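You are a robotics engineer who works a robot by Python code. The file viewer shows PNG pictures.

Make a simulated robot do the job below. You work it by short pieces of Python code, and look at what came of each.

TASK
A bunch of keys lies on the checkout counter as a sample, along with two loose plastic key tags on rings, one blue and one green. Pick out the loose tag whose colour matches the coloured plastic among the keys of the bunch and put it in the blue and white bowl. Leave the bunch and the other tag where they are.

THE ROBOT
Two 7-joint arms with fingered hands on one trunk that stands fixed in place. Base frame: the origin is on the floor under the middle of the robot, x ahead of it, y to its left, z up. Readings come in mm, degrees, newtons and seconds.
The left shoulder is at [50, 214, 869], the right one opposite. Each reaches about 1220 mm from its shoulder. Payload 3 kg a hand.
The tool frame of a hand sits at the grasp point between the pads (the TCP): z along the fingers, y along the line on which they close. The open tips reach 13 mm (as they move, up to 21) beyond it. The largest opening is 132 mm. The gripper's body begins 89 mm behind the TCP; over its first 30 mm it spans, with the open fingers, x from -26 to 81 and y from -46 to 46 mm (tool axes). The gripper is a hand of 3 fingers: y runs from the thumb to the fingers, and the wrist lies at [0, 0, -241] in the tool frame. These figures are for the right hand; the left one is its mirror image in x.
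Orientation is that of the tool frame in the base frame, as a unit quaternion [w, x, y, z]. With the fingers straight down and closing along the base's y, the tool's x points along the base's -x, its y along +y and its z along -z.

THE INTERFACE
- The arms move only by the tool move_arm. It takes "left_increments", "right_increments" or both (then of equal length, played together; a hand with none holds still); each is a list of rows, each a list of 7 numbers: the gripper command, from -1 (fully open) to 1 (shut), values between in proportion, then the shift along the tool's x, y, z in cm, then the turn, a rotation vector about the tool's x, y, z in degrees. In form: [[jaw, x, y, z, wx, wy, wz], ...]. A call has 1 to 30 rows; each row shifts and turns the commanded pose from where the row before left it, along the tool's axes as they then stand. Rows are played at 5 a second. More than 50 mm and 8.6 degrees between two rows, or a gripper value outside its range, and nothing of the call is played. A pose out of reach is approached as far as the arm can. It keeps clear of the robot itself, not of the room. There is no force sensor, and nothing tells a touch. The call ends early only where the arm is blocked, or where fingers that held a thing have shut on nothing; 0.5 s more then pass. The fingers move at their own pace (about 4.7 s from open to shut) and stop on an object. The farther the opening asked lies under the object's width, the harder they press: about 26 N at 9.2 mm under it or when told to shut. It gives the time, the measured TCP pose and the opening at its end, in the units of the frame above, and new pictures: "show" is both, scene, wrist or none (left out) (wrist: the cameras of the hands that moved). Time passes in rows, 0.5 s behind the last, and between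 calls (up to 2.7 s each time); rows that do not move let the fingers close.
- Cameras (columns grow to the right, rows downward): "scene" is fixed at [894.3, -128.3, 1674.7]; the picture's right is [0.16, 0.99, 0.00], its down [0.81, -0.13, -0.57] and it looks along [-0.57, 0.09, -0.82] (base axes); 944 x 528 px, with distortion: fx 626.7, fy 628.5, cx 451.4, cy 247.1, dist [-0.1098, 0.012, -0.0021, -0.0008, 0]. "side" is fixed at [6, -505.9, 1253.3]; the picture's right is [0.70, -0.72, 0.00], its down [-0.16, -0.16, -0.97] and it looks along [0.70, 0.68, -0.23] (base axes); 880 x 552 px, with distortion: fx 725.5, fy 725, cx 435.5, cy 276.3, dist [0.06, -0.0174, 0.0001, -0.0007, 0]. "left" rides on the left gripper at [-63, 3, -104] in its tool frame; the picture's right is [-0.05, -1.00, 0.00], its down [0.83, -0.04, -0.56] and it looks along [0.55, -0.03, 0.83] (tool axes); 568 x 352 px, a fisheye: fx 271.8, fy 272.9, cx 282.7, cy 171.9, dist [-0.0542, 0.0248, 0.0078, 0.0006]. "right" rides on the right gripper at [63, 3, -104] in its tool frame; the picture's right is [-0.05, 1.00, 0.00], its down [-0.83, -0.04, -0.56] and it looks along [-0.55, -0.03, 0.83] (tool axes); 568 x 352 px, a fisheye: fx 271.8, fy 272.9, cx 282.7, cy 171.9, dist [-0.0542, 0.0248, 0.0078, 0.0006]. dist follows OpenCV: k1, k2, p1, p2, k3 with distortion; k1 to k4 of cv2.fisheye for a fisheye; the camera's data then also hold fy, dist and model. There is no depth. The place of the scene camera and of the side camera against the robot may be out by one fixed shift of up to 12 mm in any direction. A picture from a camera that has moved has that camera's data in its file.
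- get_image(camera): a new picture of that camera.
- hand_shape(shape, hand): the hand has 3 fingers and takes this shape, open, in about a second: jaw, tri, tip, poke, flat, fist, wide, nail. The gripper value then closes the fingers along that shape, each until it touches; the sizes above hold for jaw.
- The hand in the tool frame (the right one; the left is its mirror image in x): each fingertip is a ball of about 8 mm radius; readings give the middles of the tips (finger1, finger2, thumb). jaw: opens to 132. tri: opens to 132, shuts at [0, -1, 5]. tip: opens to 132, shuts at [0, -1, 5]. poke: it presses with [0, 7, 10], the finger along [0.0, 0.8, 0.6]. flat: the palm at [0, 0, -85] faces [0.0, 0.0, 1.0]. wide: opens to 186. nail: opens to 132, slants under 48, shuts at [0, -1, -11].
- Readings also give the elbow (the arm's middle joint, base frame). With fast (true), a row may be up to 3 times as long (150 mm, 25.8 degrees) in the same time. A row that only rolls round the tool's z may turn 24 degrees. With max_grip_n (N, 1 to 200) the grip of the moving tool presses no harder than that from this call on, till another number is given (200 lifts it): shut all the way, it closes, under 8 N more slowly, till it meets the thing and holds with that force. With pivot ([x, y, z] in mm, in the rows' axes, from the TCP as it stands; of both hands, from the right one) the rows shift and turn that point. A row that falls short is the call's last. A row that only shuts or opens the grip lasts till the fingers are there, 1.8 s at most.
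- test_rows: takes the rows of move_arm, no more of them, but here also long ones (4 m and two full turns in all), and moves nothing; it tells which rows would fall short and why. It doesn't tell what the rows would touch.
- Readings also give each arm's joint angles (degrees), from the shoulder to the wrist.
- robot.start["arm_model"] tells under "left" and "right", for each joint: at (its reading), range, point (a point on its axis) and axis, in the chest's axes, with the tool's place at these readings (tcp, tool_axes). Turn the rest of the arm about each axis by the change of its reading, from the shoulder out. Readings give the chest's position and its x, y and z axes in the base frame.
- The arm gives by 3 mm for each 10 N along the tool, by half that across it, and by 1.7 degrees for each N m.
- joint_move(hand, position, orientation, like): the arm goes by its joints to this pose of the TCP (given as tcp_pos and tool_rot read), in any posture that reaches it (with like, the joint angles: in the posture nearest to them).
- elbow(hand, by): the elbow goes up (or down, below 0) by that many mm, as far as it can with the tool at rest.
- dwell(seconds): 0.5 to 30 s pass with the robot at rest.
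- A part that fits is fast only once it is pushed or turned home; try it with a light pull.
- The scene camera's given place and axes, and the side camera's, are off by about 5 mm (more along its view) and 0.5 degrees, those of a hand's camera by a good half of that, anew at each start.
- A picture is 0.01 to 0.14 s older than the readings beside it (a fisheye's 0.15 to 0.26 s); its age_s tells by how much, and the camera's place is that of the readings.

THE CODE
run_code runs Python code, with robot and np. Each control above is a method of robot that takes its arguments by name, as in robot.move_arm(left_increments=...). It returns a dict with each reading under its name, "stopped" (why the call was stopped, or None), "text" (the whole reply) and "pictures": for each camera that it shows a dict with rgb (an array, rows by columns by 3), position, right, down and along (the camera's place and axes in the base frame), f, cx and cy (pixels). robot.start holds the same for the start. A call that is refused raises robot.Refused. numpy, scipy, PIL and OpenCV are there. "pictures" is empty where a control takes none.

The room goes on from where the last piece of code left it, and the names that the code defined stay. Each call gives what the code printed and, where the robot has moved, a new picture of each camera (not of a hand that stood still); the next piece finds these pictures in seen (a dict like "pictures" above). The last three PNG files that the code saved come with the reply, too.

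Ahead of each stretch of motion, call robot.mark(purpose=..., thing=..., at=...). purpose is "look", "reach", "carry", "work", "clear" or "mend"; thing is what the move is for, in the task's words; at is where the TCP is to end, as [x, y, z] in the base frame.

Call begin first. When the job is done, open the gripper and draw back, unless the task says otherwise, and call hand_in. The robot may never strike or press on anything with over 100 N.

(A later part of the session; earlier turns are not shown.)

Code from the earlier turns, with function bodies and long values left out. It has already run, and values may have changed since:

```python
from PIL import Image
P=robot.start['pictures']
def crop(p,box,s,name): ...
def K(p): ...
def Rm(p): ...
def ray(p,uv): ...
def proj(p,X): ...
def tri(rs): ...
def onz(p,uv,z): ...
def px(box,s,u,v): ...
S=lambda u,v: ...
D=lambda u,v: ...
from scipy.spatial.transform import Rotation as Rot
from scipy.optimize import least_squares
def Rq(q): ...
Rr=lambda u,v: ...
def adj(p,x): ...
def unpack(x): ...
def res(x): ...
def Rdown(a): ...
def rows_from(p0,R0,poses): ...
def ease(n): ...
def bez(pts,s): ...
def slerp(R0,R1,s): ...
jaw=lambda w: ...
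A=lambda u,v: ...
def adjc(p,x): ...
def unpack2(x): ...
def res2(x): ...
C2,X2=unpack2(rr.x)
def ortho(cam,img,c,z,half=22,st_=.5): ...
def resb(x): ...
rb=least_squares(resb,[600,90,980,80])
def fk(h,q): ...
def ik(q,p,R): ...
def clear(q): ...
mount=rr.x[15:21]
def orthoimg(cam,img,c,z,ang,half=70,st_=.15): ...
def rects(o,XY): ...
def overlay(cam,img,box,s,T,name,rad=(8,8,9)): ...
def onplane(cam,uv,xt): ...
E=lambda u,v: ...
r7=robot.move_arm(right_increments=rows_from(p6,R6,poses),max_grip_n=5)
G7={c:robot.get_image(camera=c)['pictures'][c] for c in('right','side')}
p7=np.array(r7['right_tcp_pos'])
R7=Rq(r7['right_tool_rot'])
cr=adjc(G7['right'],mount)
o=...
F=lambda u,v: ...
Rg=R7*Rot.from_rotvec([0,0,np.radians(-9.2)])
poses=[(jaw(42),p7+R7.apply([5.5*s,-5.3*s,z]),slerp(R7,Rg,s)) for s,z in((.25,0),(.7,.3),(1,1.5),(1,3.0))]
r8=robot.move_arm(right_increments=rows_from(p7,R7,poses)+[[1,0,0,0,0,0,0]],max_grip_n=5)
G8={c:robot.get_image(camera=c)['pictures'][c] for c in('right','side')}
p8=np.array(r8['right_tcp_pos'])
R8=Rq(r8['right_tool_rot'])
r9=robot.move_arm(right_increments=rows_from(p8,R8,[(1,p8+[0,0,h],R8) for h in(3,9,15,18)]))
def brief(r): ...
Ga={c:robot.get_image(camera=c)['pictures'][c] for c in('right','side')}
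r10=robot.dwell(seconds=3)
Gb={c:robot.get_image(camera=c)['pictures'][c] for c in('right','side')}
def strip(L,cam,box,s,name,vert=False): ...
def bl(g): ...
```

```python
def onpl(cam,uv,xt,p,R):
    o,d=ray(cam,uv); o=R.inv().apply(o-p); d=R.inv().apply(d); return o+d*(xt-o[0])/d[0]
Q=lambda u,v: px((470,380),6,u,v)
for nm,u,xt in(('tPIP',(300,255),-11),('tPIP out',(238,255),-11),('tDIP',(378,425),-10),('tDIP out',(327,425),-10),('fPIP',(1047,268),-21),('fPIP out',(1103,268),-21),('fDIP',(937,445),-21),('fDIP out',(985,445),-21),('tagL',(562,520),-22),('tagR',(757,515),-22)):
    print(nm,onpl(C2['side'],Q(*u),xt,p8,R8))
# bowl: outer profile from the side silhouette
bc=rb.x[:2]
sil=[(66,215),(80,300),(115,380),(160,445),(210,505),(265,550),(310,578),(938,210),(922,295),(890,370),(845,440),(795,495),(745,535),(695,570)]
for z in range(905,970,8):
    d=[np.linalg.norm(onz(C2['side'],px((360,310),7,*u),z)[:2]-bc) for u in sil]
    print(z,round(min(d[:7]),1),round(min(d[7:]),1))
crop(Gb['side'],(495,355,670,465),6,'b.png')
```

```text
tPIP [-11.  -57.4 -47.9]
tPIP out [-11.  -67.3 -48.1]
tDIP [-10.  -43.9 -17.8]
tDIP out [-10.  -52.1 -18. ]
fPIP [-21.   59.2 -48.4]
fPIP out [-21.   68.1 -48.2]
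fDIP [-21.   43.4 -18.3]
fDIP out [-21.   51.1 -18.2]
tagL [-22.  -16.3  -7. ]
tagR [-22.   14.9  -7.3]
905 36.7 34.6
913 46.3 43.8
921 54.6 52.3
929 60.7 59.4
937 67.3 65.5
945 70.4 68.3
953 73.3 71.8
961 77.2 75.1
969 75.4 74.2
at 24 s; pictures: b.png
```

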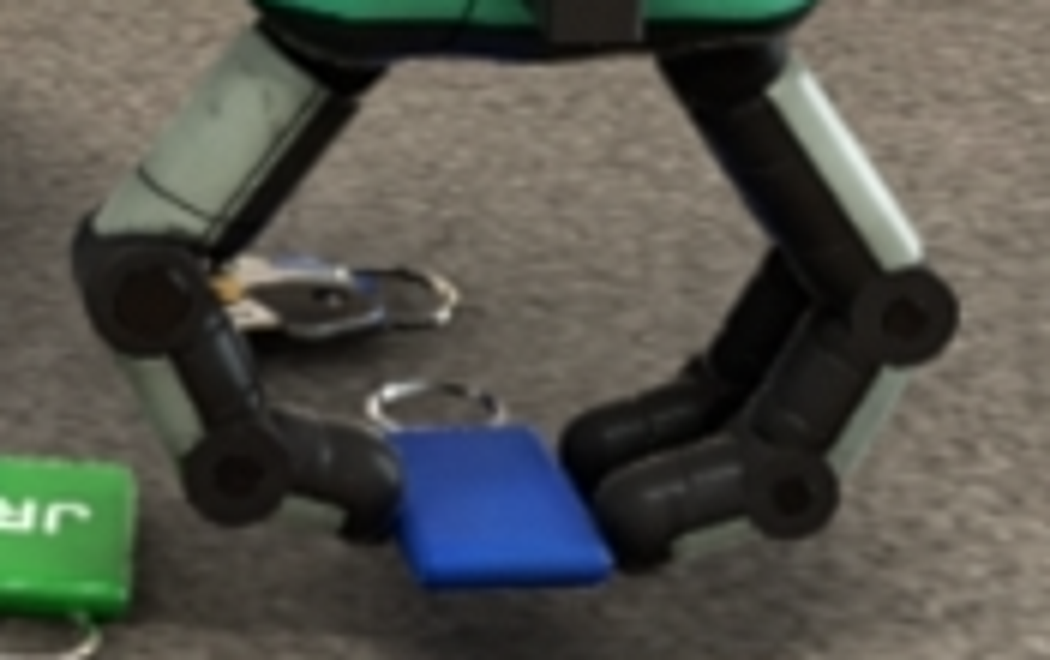

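```python
p10=np.array(r10['right_tcp_pos']);R10=Rq(r10['right_tool_rot'])
away=np.array([np.cos(np.radians(-62)),np.sin(np.radians(-62)),0])
Rb=Rot.from_rotvec(np.cross([0,0,1],away)*np.radians(7))*Rdown(-43)
prof=[(28,0),(44,-9),(50,-12),(52,-18),(55,-24),(58.5,-30),(62,-36),(66,-42),(68,-48),(66,-55)]
prof=np.vstack([np.linspace(a,b,6) for a,b in zip(prof,prof[1:])])
HP=np.array([[x,sg*(y+2.5),z] for y,z in prof for sg,xs in((1,(-21,21)),(-1,(-10,10))) for x in xs])
def margin(p,R,bc=bc):
    W=R.apply(HP)+p; rad=np.linalg.norm(W[:,:2]-bc,axis=1)
    m=np.interp(W[:,2],[908,913,921,929,937,945,953,961,970],[30,38,48,55,61,65,68,70,71])-rad
    ab=W[:,2]>970; m[ab]=np.hypot(np.maximum(m[ab],0),W[ab,2]-970); return m.min()
for z in(930,934,938):
    best=max((margin(np.r_[bc+[a,b],z],Rb),a,b) for a in np.arange(-12,12,.5) for b in np.arange(-12,14,.5)); print(z,best)
low=np.r_[bc+best[1:],934]; over=low+[2,-4,48]
poses=[(1,bez([p10,p10+[0,0,110],over+[-4,-30,60],over],s),slerp(R10,Rb,s)) for s in ease(22)]
print(np.array([p for _,p,_ in poses]))
print(robot.test_rows(right_increments=rows_from(p10,R10,poses+[(1,low,Rb),(1,low+[8,-15,110],Rb)]))['text'])
```

```text
930 (np.float64(1.7572724486360805), np.float64(-5.5), np.float64(8.5))
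934 (np.float64(3.1769365176439055), np.float64(-5.5), np.float64(8.5))
938 (np.float64(4.836203083624973), np.float64(-5.5), np.float64(8.5))
[[ 571.9 -138.7  917.9]
 [ 571.9 -138.4  923.4]
 [ 572.1 -137.2  931.9]
 [ 572.3 -134.4  942.5]
 [ 572.9 -129.2  954.5]
 [ 573.7 -121.   966.9]
 [ 574.9 -109.5  979. ]
 [ 576.5  -94.7  990.1]
 [ 578.4  -76.9  999.7]
 [ 580.5  -56.8 1007.3]
 [ 582.8  -35.2 1012.7]
 [ 585.1  -13.3 1015.7]
 [ 587.4    8.1 1016.4]
 [ 589.5   27.8 1015. ]
 [ 591.4   45.1 1011.8]
 [ 593.    59.6 1007.1]
 [ 594.3   70.9 1001.7]
 [ 595.2   79.3  995.9]
 [ 595.9   84.9  990.5]
 [ 596.3   88.4  986.1]
 [ 596.6   90.2  983.1]
 [ 596.6   90.7  982. ]]
every row is in reach
right fingertips at the last pose, as now bent (base frame): [[627.0, 73.0, 1053.0], [611.0, 55.0, 1052.0], [586.0, 94.0, 1060.0]]
at 24 s; pictures: scene, side
```

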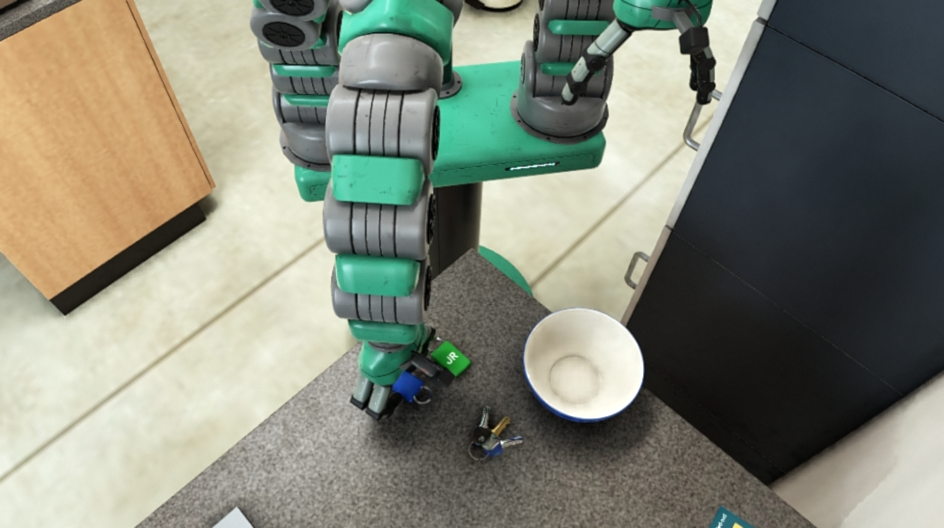

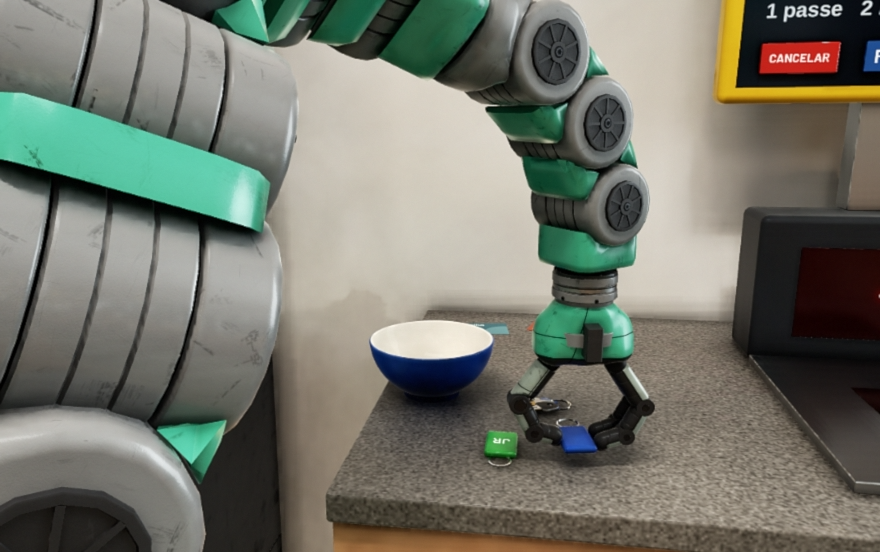

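```python
robot.mark(purpose="carry",thing="blue key tag",at=over.round(1).tolist())
r11=robot.move_arm(right_increments=rows_from(p10,R10,poses)); print(r11['text'])
G11={c:robot.get_image(camera=c)['pictures'][c] for c in('right','side','scene')}
crop(G11['right'],(80,0,480,300),3,'a.png')
crop(G11['side'],(350,250,520,415),6,'b.png')
```

```text
t: 28.4
left_tcp_pos: [407.2, 158.5, 1217.3]
left_tool_rot: [0.0, 0.026, 1.0, -0.001]
left_width: 132.0
left_shape: jaw
left_fingertips: [[-12.0, 74.5, 4.8], [12.3, 74.0, 4.9], [0.1, -75.5, 3.7]]
left_joint angles: [-9.2, -1.1, 0.2, 19.5, -0.4, 35.1, 96.2]
left_elbow: [158.3, 198.3, 1509.6]
right_tcp_pos: [597.9, 91.1, 982.1]
right_tool_rot: [-0.058, 0.916, 0.396, -0.006]
right_width: 25.1
right_shape: nail
right_fingertips: [[12.1, 19.1, -10.5], [-12.1, 19.5, -11.7], [-0.2, -23.6, -12.0]]
right_joint angles: [13.8, 10.8, -25.9, 10.9, 48.1, 30.5, 64.2]
right_elbow: [386.7, -33.1, 1325.3]
right joints allow a turn about the tool's z of: [100.0, -250.0]
chest position: [0.4, -0.4, 953.5]
chest axes: [[1.0, 0.0, 0.0], [0.0, 1.0, 0.0], [0.0, 0.0, 1.0]]
at 28 s; pictures: scene, right, side, a.png, b.png
```

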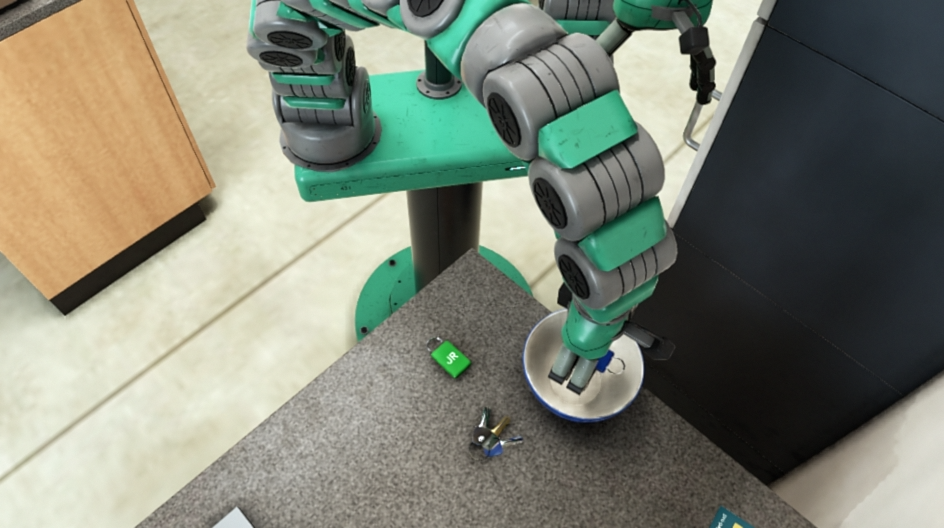

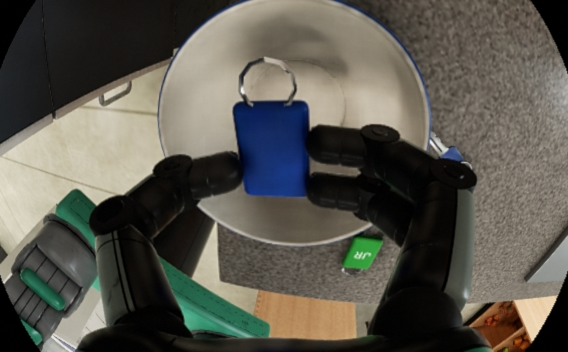

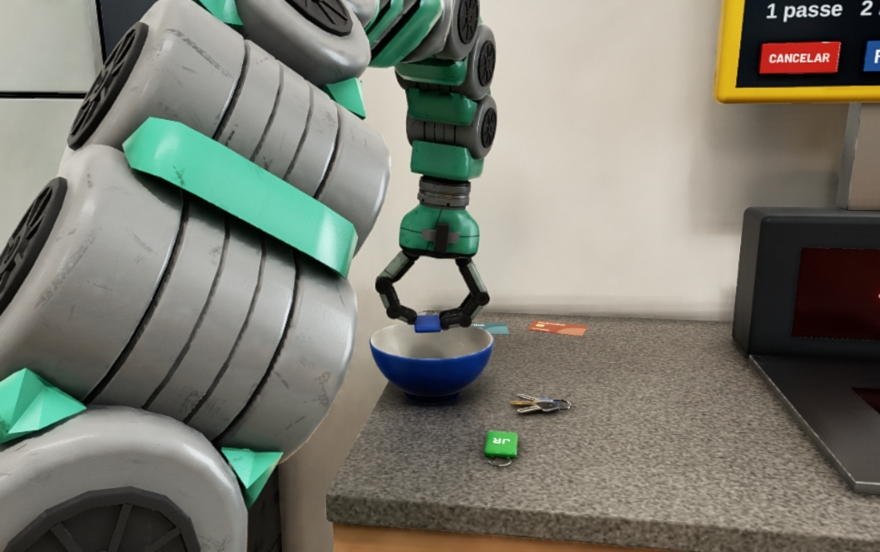

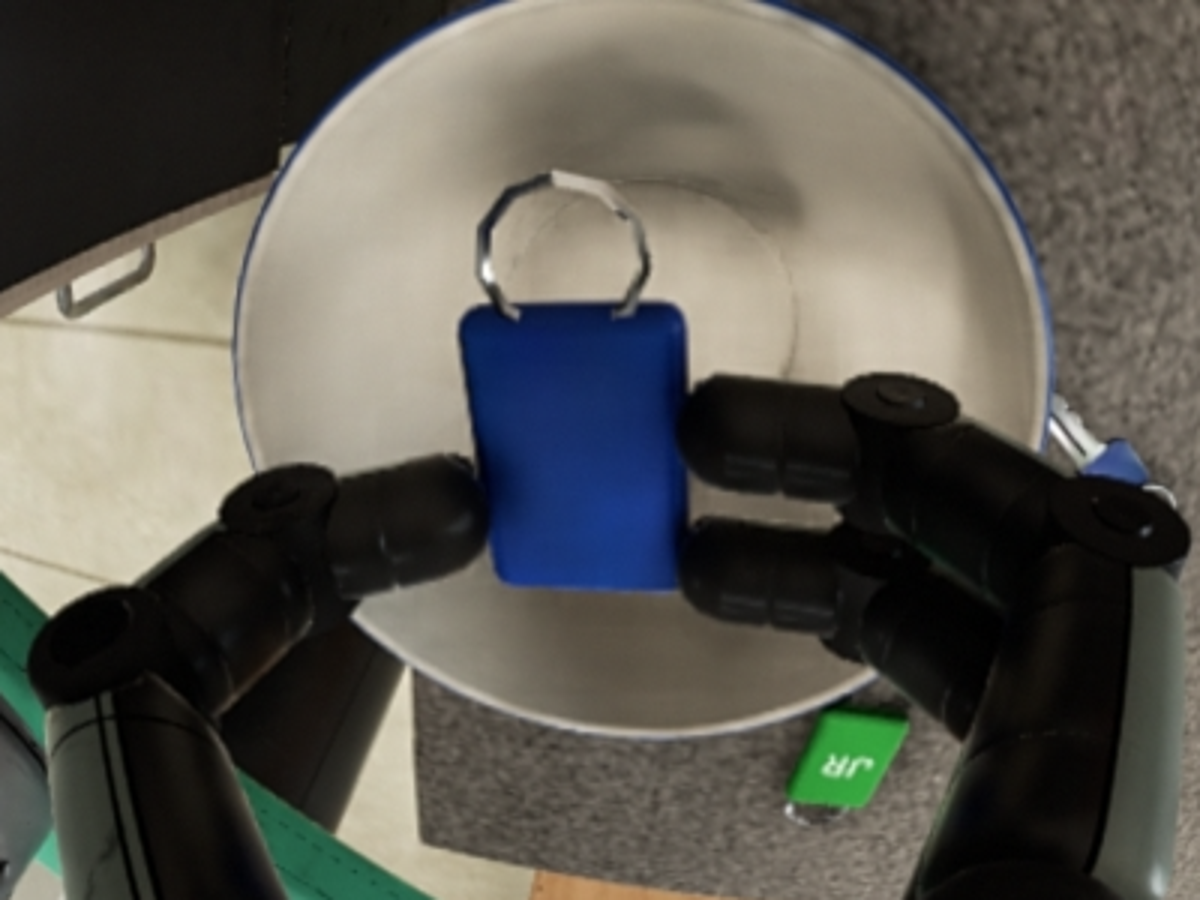

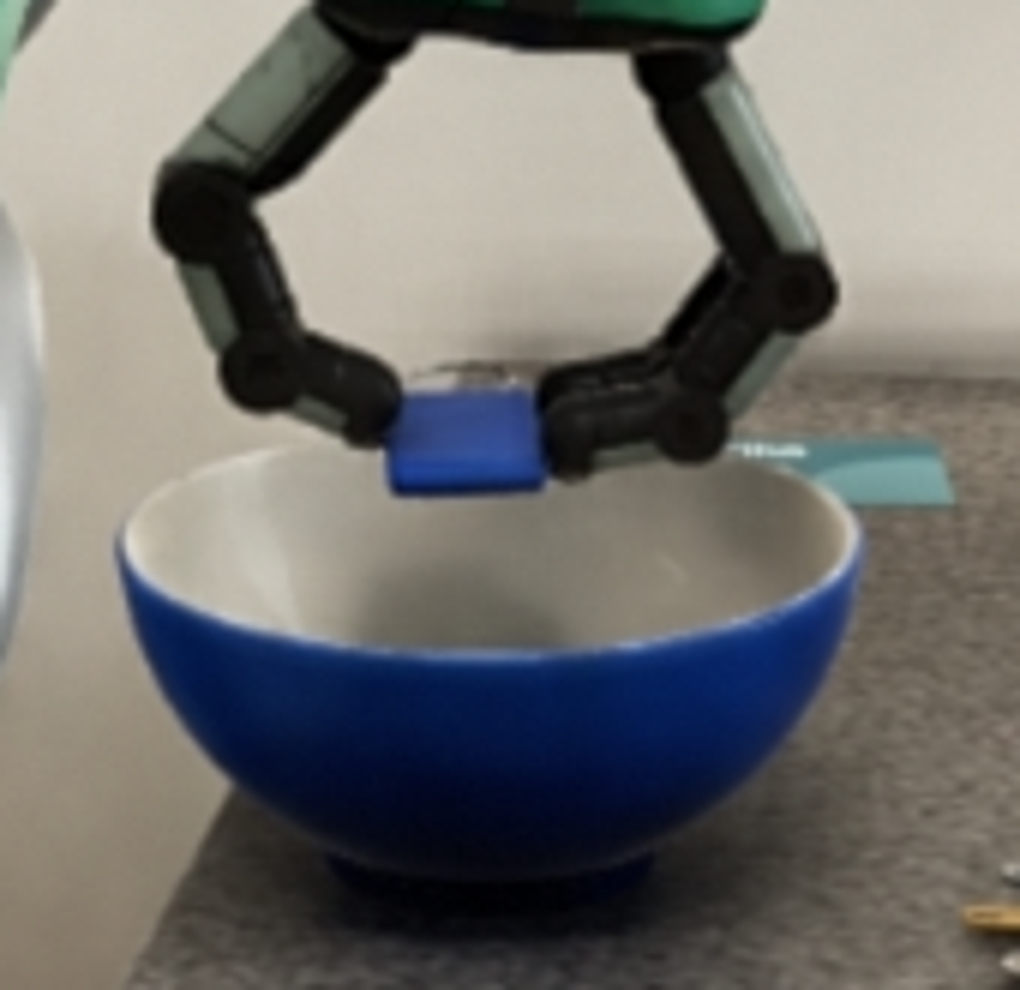

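```python
p11=np.array(r11['right_tcp_pos']);R11=Rq(r11['right_tool_rot'])
cr=adjc(G11['right'],mount)
B3=[px((80,0),3,*u) for u in[(237,350),(252,245),(305,143),(400,52),(490,5),(780,8),(900,72),(1000,195),(1048,340),(1043,440),(850,692),(760,724),(640,737),(520,715),(410,660),(252,460)]]
for z in(967,969,971):
    W=np.array([onz(cr,u,z)[:2] for u in B3]); f=least_squares(lambda x:np.linalg.norm(W-x[:2],axis=1)-x[2],[600,86,74]); print(z,f.x,np.abs(f.fun).max())
V=lambda u,v: px((350,250),6,u,v)
print(onpl(C2['side'],V(203,218),-11,p11,R11),onpl(C2['side'],V(795,293),-21,p11,R11))
```

```text
967 [594.   87.2  75.5] 0.728900456898188
969 [594.8  87.7  74.3] 0.7173158793455201
971 [595.7  88.3  73.1] 0.7057312504961004
[-11.  -57.7 -48.8] [-21.   57.8 -48.3]
at 28 s; pictures: none, as the robot has not moved
```

```python
bc2=np.array([598.5,85.8])
best=max((margin(np.r_[bc2+[a,b],935],R11,bc2),a,b) for a in np.arange(-12,12,.5) for b in np.arange(-12,14,.5))
low=np.r_[bc2+best[1:],935]; print(best,low)
robot.mark(purpose="carry",thing="blue key tag",at=low.round(1).tolist())
r12=robot.move_arm(right_increments=rows_from(p11,R11,[(1,p11+(low-p11)*s,R11) for s in ease(7)])); brief(r12)
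if not r12['stopped']:
    robot.mark(purpose="clear",thing="blue key tag",at=low.round(1).tolist())
    r13=robot.move_arm(right_increments=[[jaw(34),0,0,0,0,0,0]]); brief(r13)
G13={c:robot.get_image(camera=c)['pictures'][c] for c in('right','side')}
crop(G13['right'],(80,0,480,300),3,'a.png')
crop(G13['side'],(350,250,520,415),6,'b.png')
```

```text
(np.float64(3.5592657701285586), np.float64(-5.5), np.float64(8.0)) [593.   93.8 935. ]
{'t': 30.3, 'stopped': None, 'right_tcp_pos': [592.0, 93.7, 934.5], 'right_width': 24.5, 'right_fingertips': [[12.2, 19.7, -10.4], [-11.5, 19.8, -10.8], [-0.3, -22.8, -12.0]]}
{'t': 31.6, 'stopped': None, 'right_tcp_pos': [592.1, 93.8, 934.5], 'right_width': 33.5, 'right_fingertips': [[11.6, 25.5, -10.9], [-12.4, 25.5, -9.4], [-0.3, -27.2, -12.4]]}
at 32 s; pictures: scene, right, side, a.png, b.png
```

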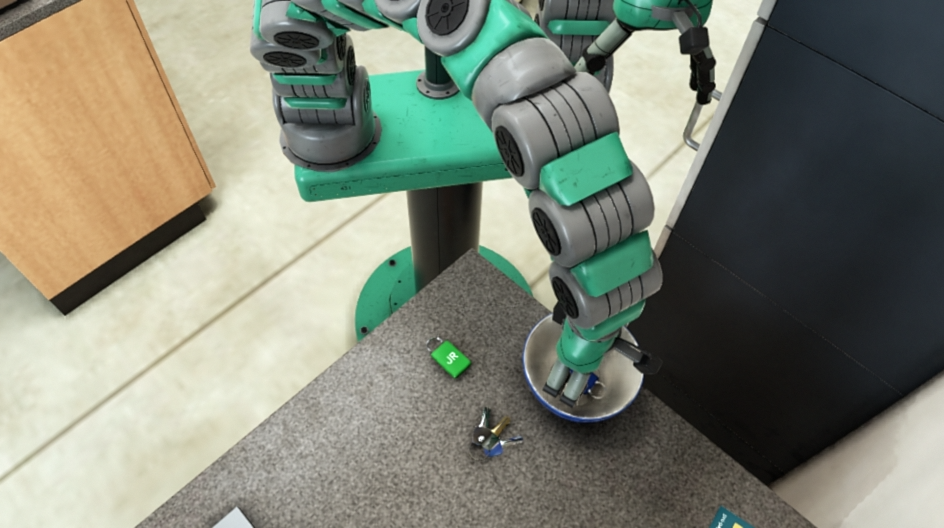

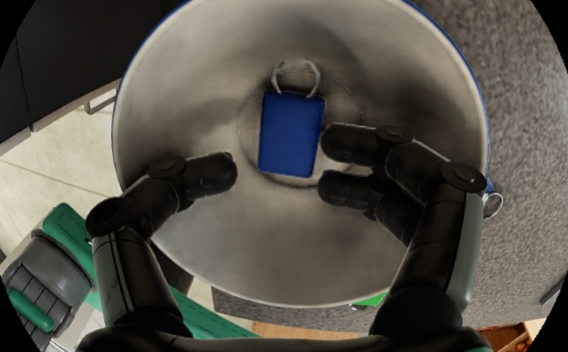

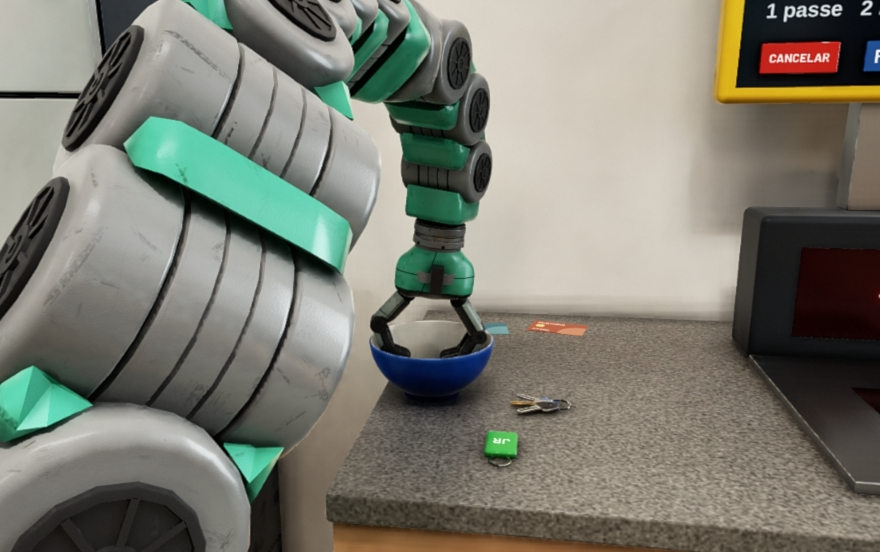

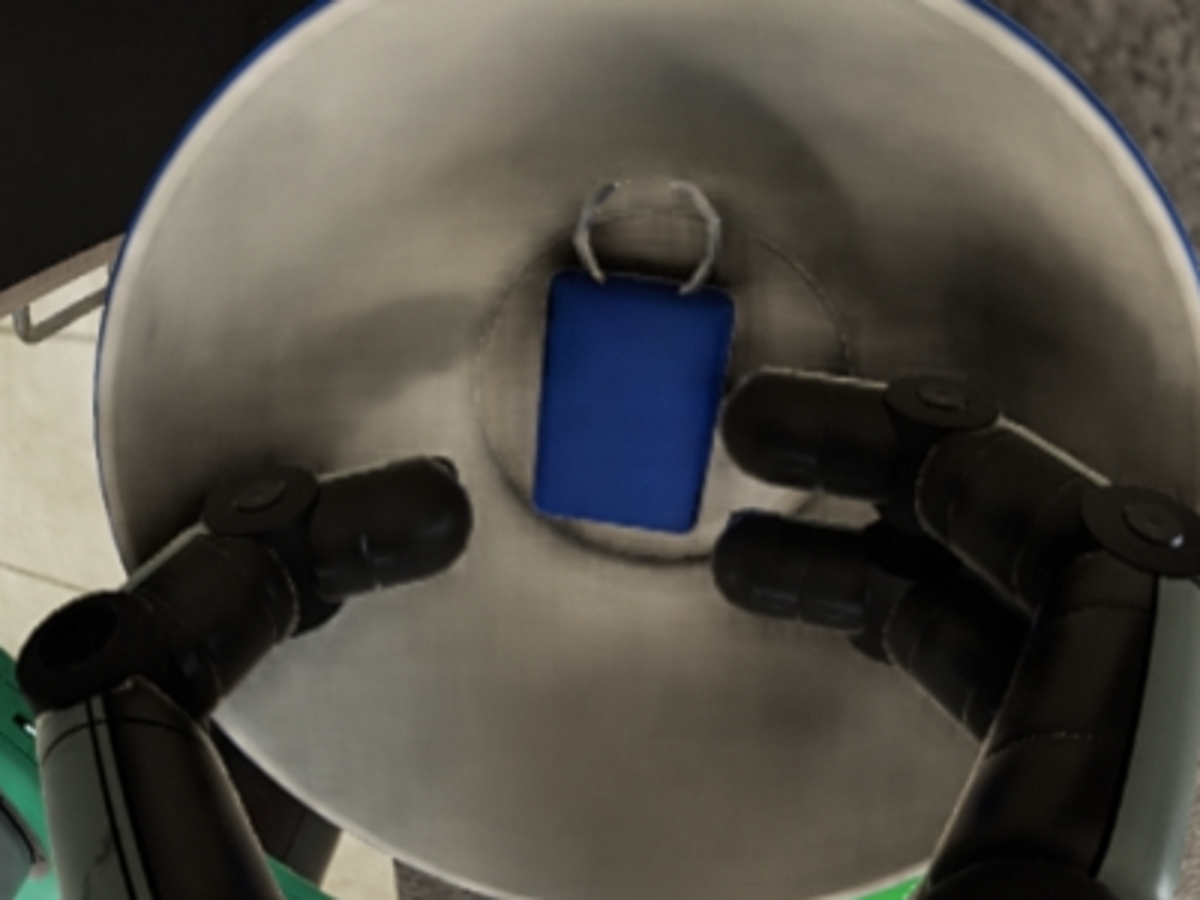

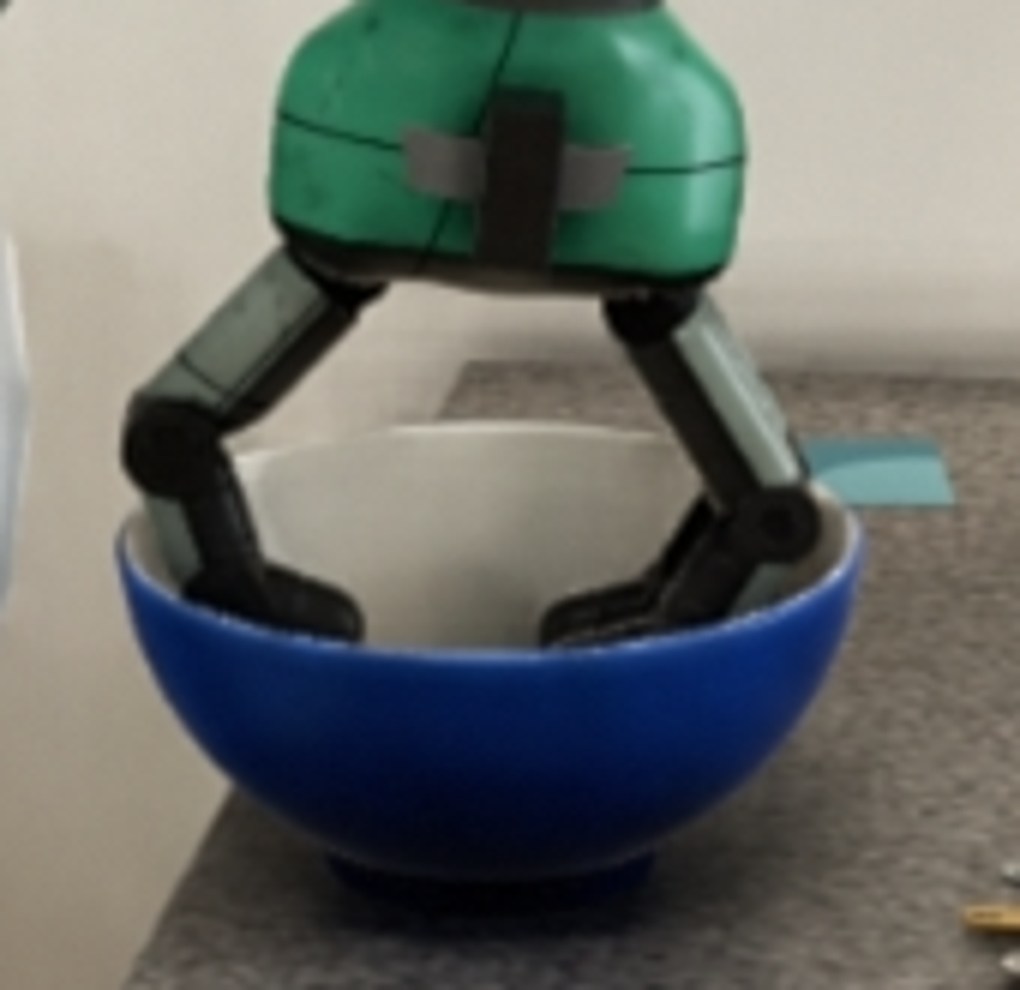

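```python
p13=np.array(r13['right_tcp_pos']);R13=Rq(r13['right_tool_rot'])
end=np.array([580,-10,1095.])
pts=[bez([p13,p13+[4,-6,70],p13+[6,-10,140],end],s) for s in ease(14)]
poses=[(jaw(34) if p[2]<1005 else -1,p,R13) for p in pts]
rows=rows_from(p13,R13,poses)+[[-1,0,0,0,0,0,0]]
print([round(margin(p,R13,bc2),1) for p in pts])
t=robot.test_rows(right_increments=rows)['text'];print(t)
if t.startswith('every row'):
    robot.mark(purpose="clear",thing="blue and white bowl",at=end.tolist())
    r14=robot.move_arm(right_increments=rows); brief(r14)
    Gz={c:robot.get_image(camera=c)['pictures'][c] for c in('scene','side')}
    strip([P,Gz],'scene',(400,295,660,470),3,'a.png')
    strip([P,Gz],'side',(360,310,610,490),3,'b.png')
```

```text
[np.float64(4.4), np.float64(8.4), np.float64(13.4), np.float64(21.9), np.float64(33.8), np.float64(49.9), np.float64(63.8), np.float64(77.9), np.float64(91.6), np.float64(103.2), np.float64(111.6), np.float64(117.0), np.float64(119.9), np.float64(120.9)]
every row is in reach
right fingertips at the last pose, as now bent (base frame): [[607.0, -21.0, 1104.0], [591.0, -38.0, 1102.0], [561.0, 6.0, 1110.0]]
{'t': 34.7, 'stopped': None, 'right_tcp_pos': [580.5, -11.1, 1095.2], 'right_width': 131.3, 'right_fingertips': [[11.4, 73.5, 5.0], [-11.2, 74.4, 4.6], [0.2, -75.1, 4.3]]}
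at 35 s; pictures: scene, right, side, a.png, b.png
```

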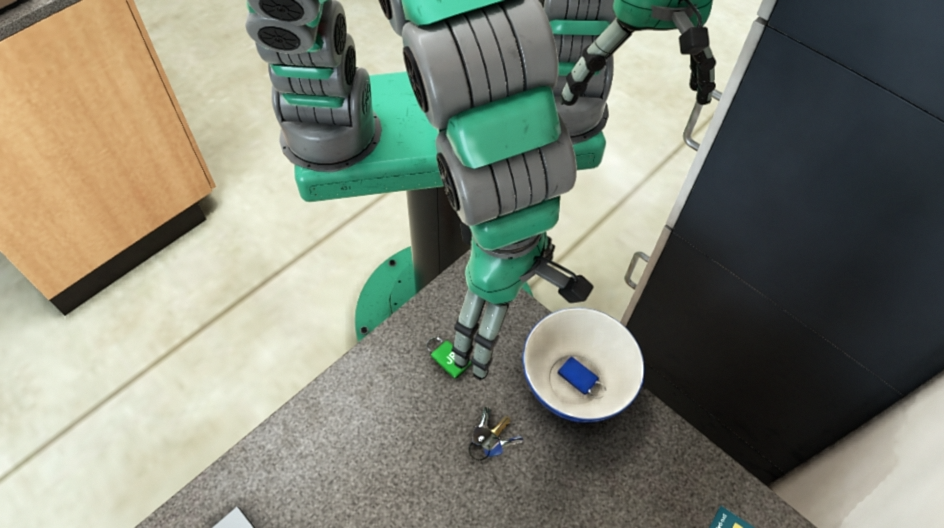

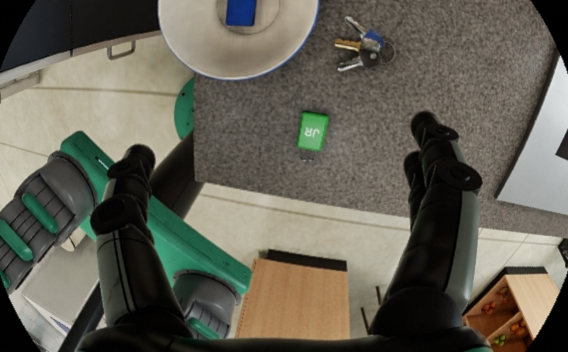

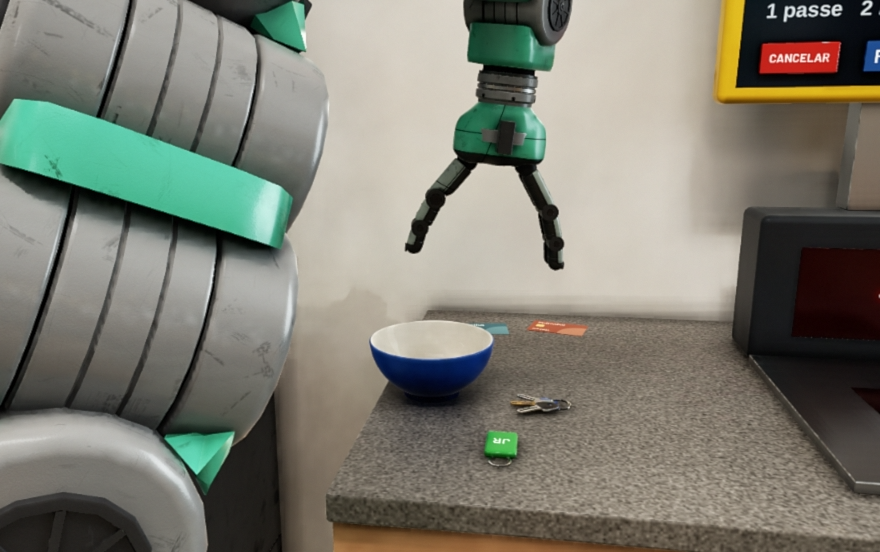

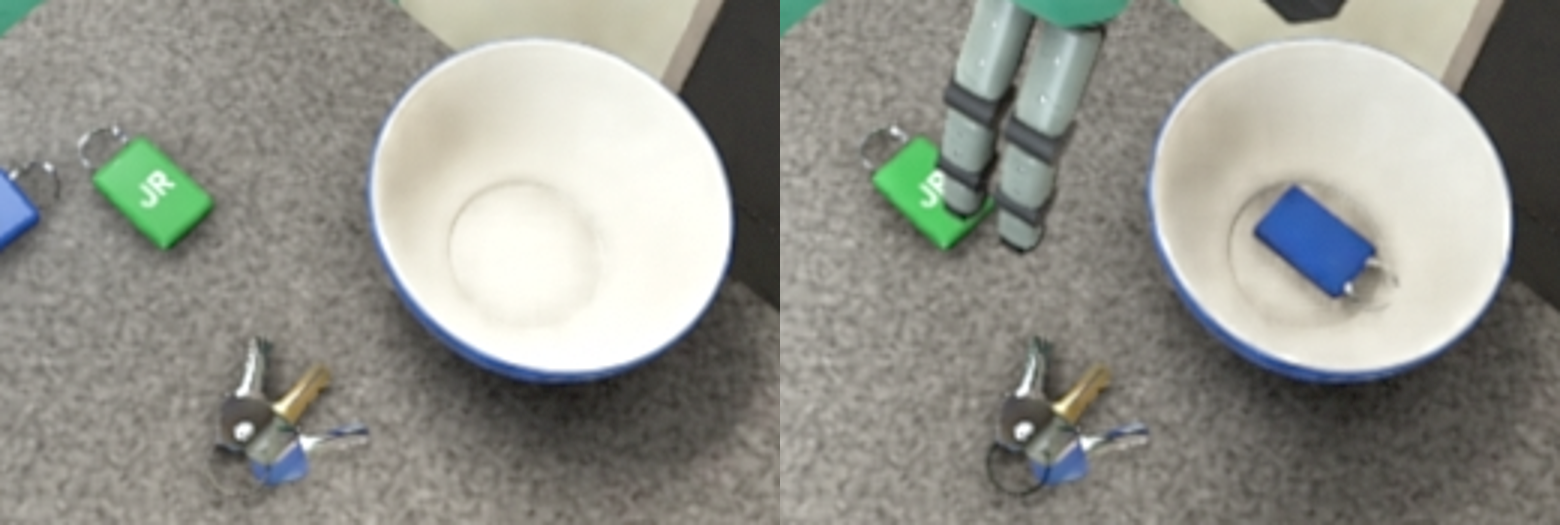

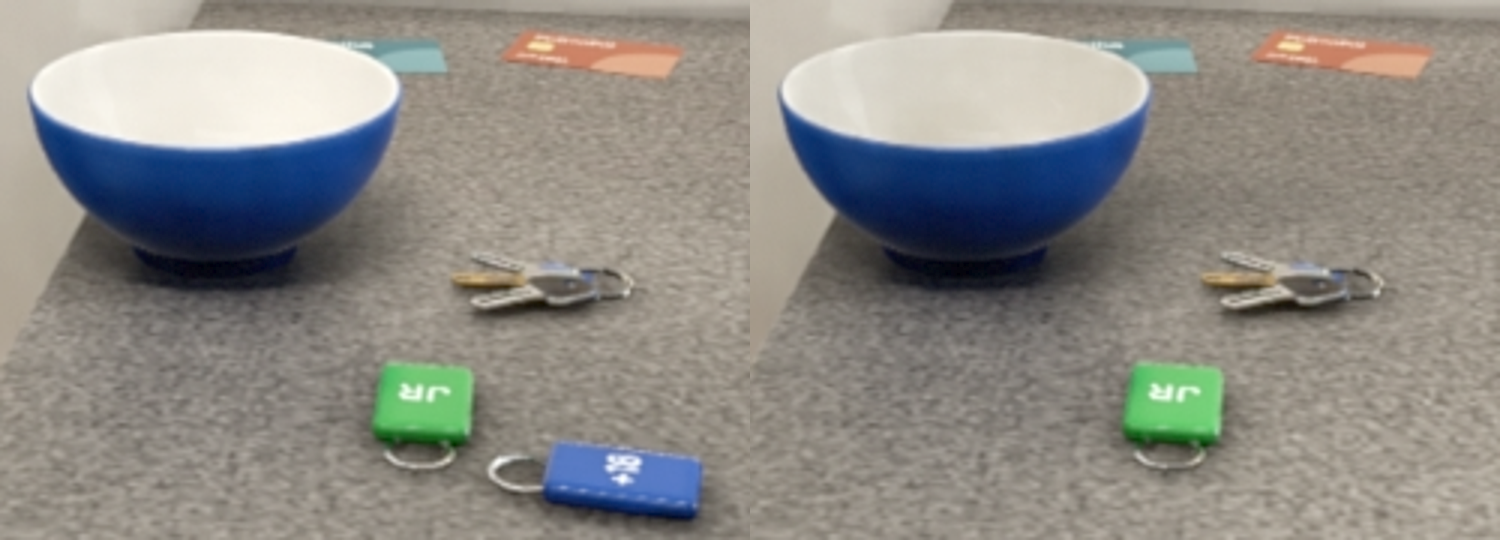

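Request:
hand_in()

```text
Handed in.
```

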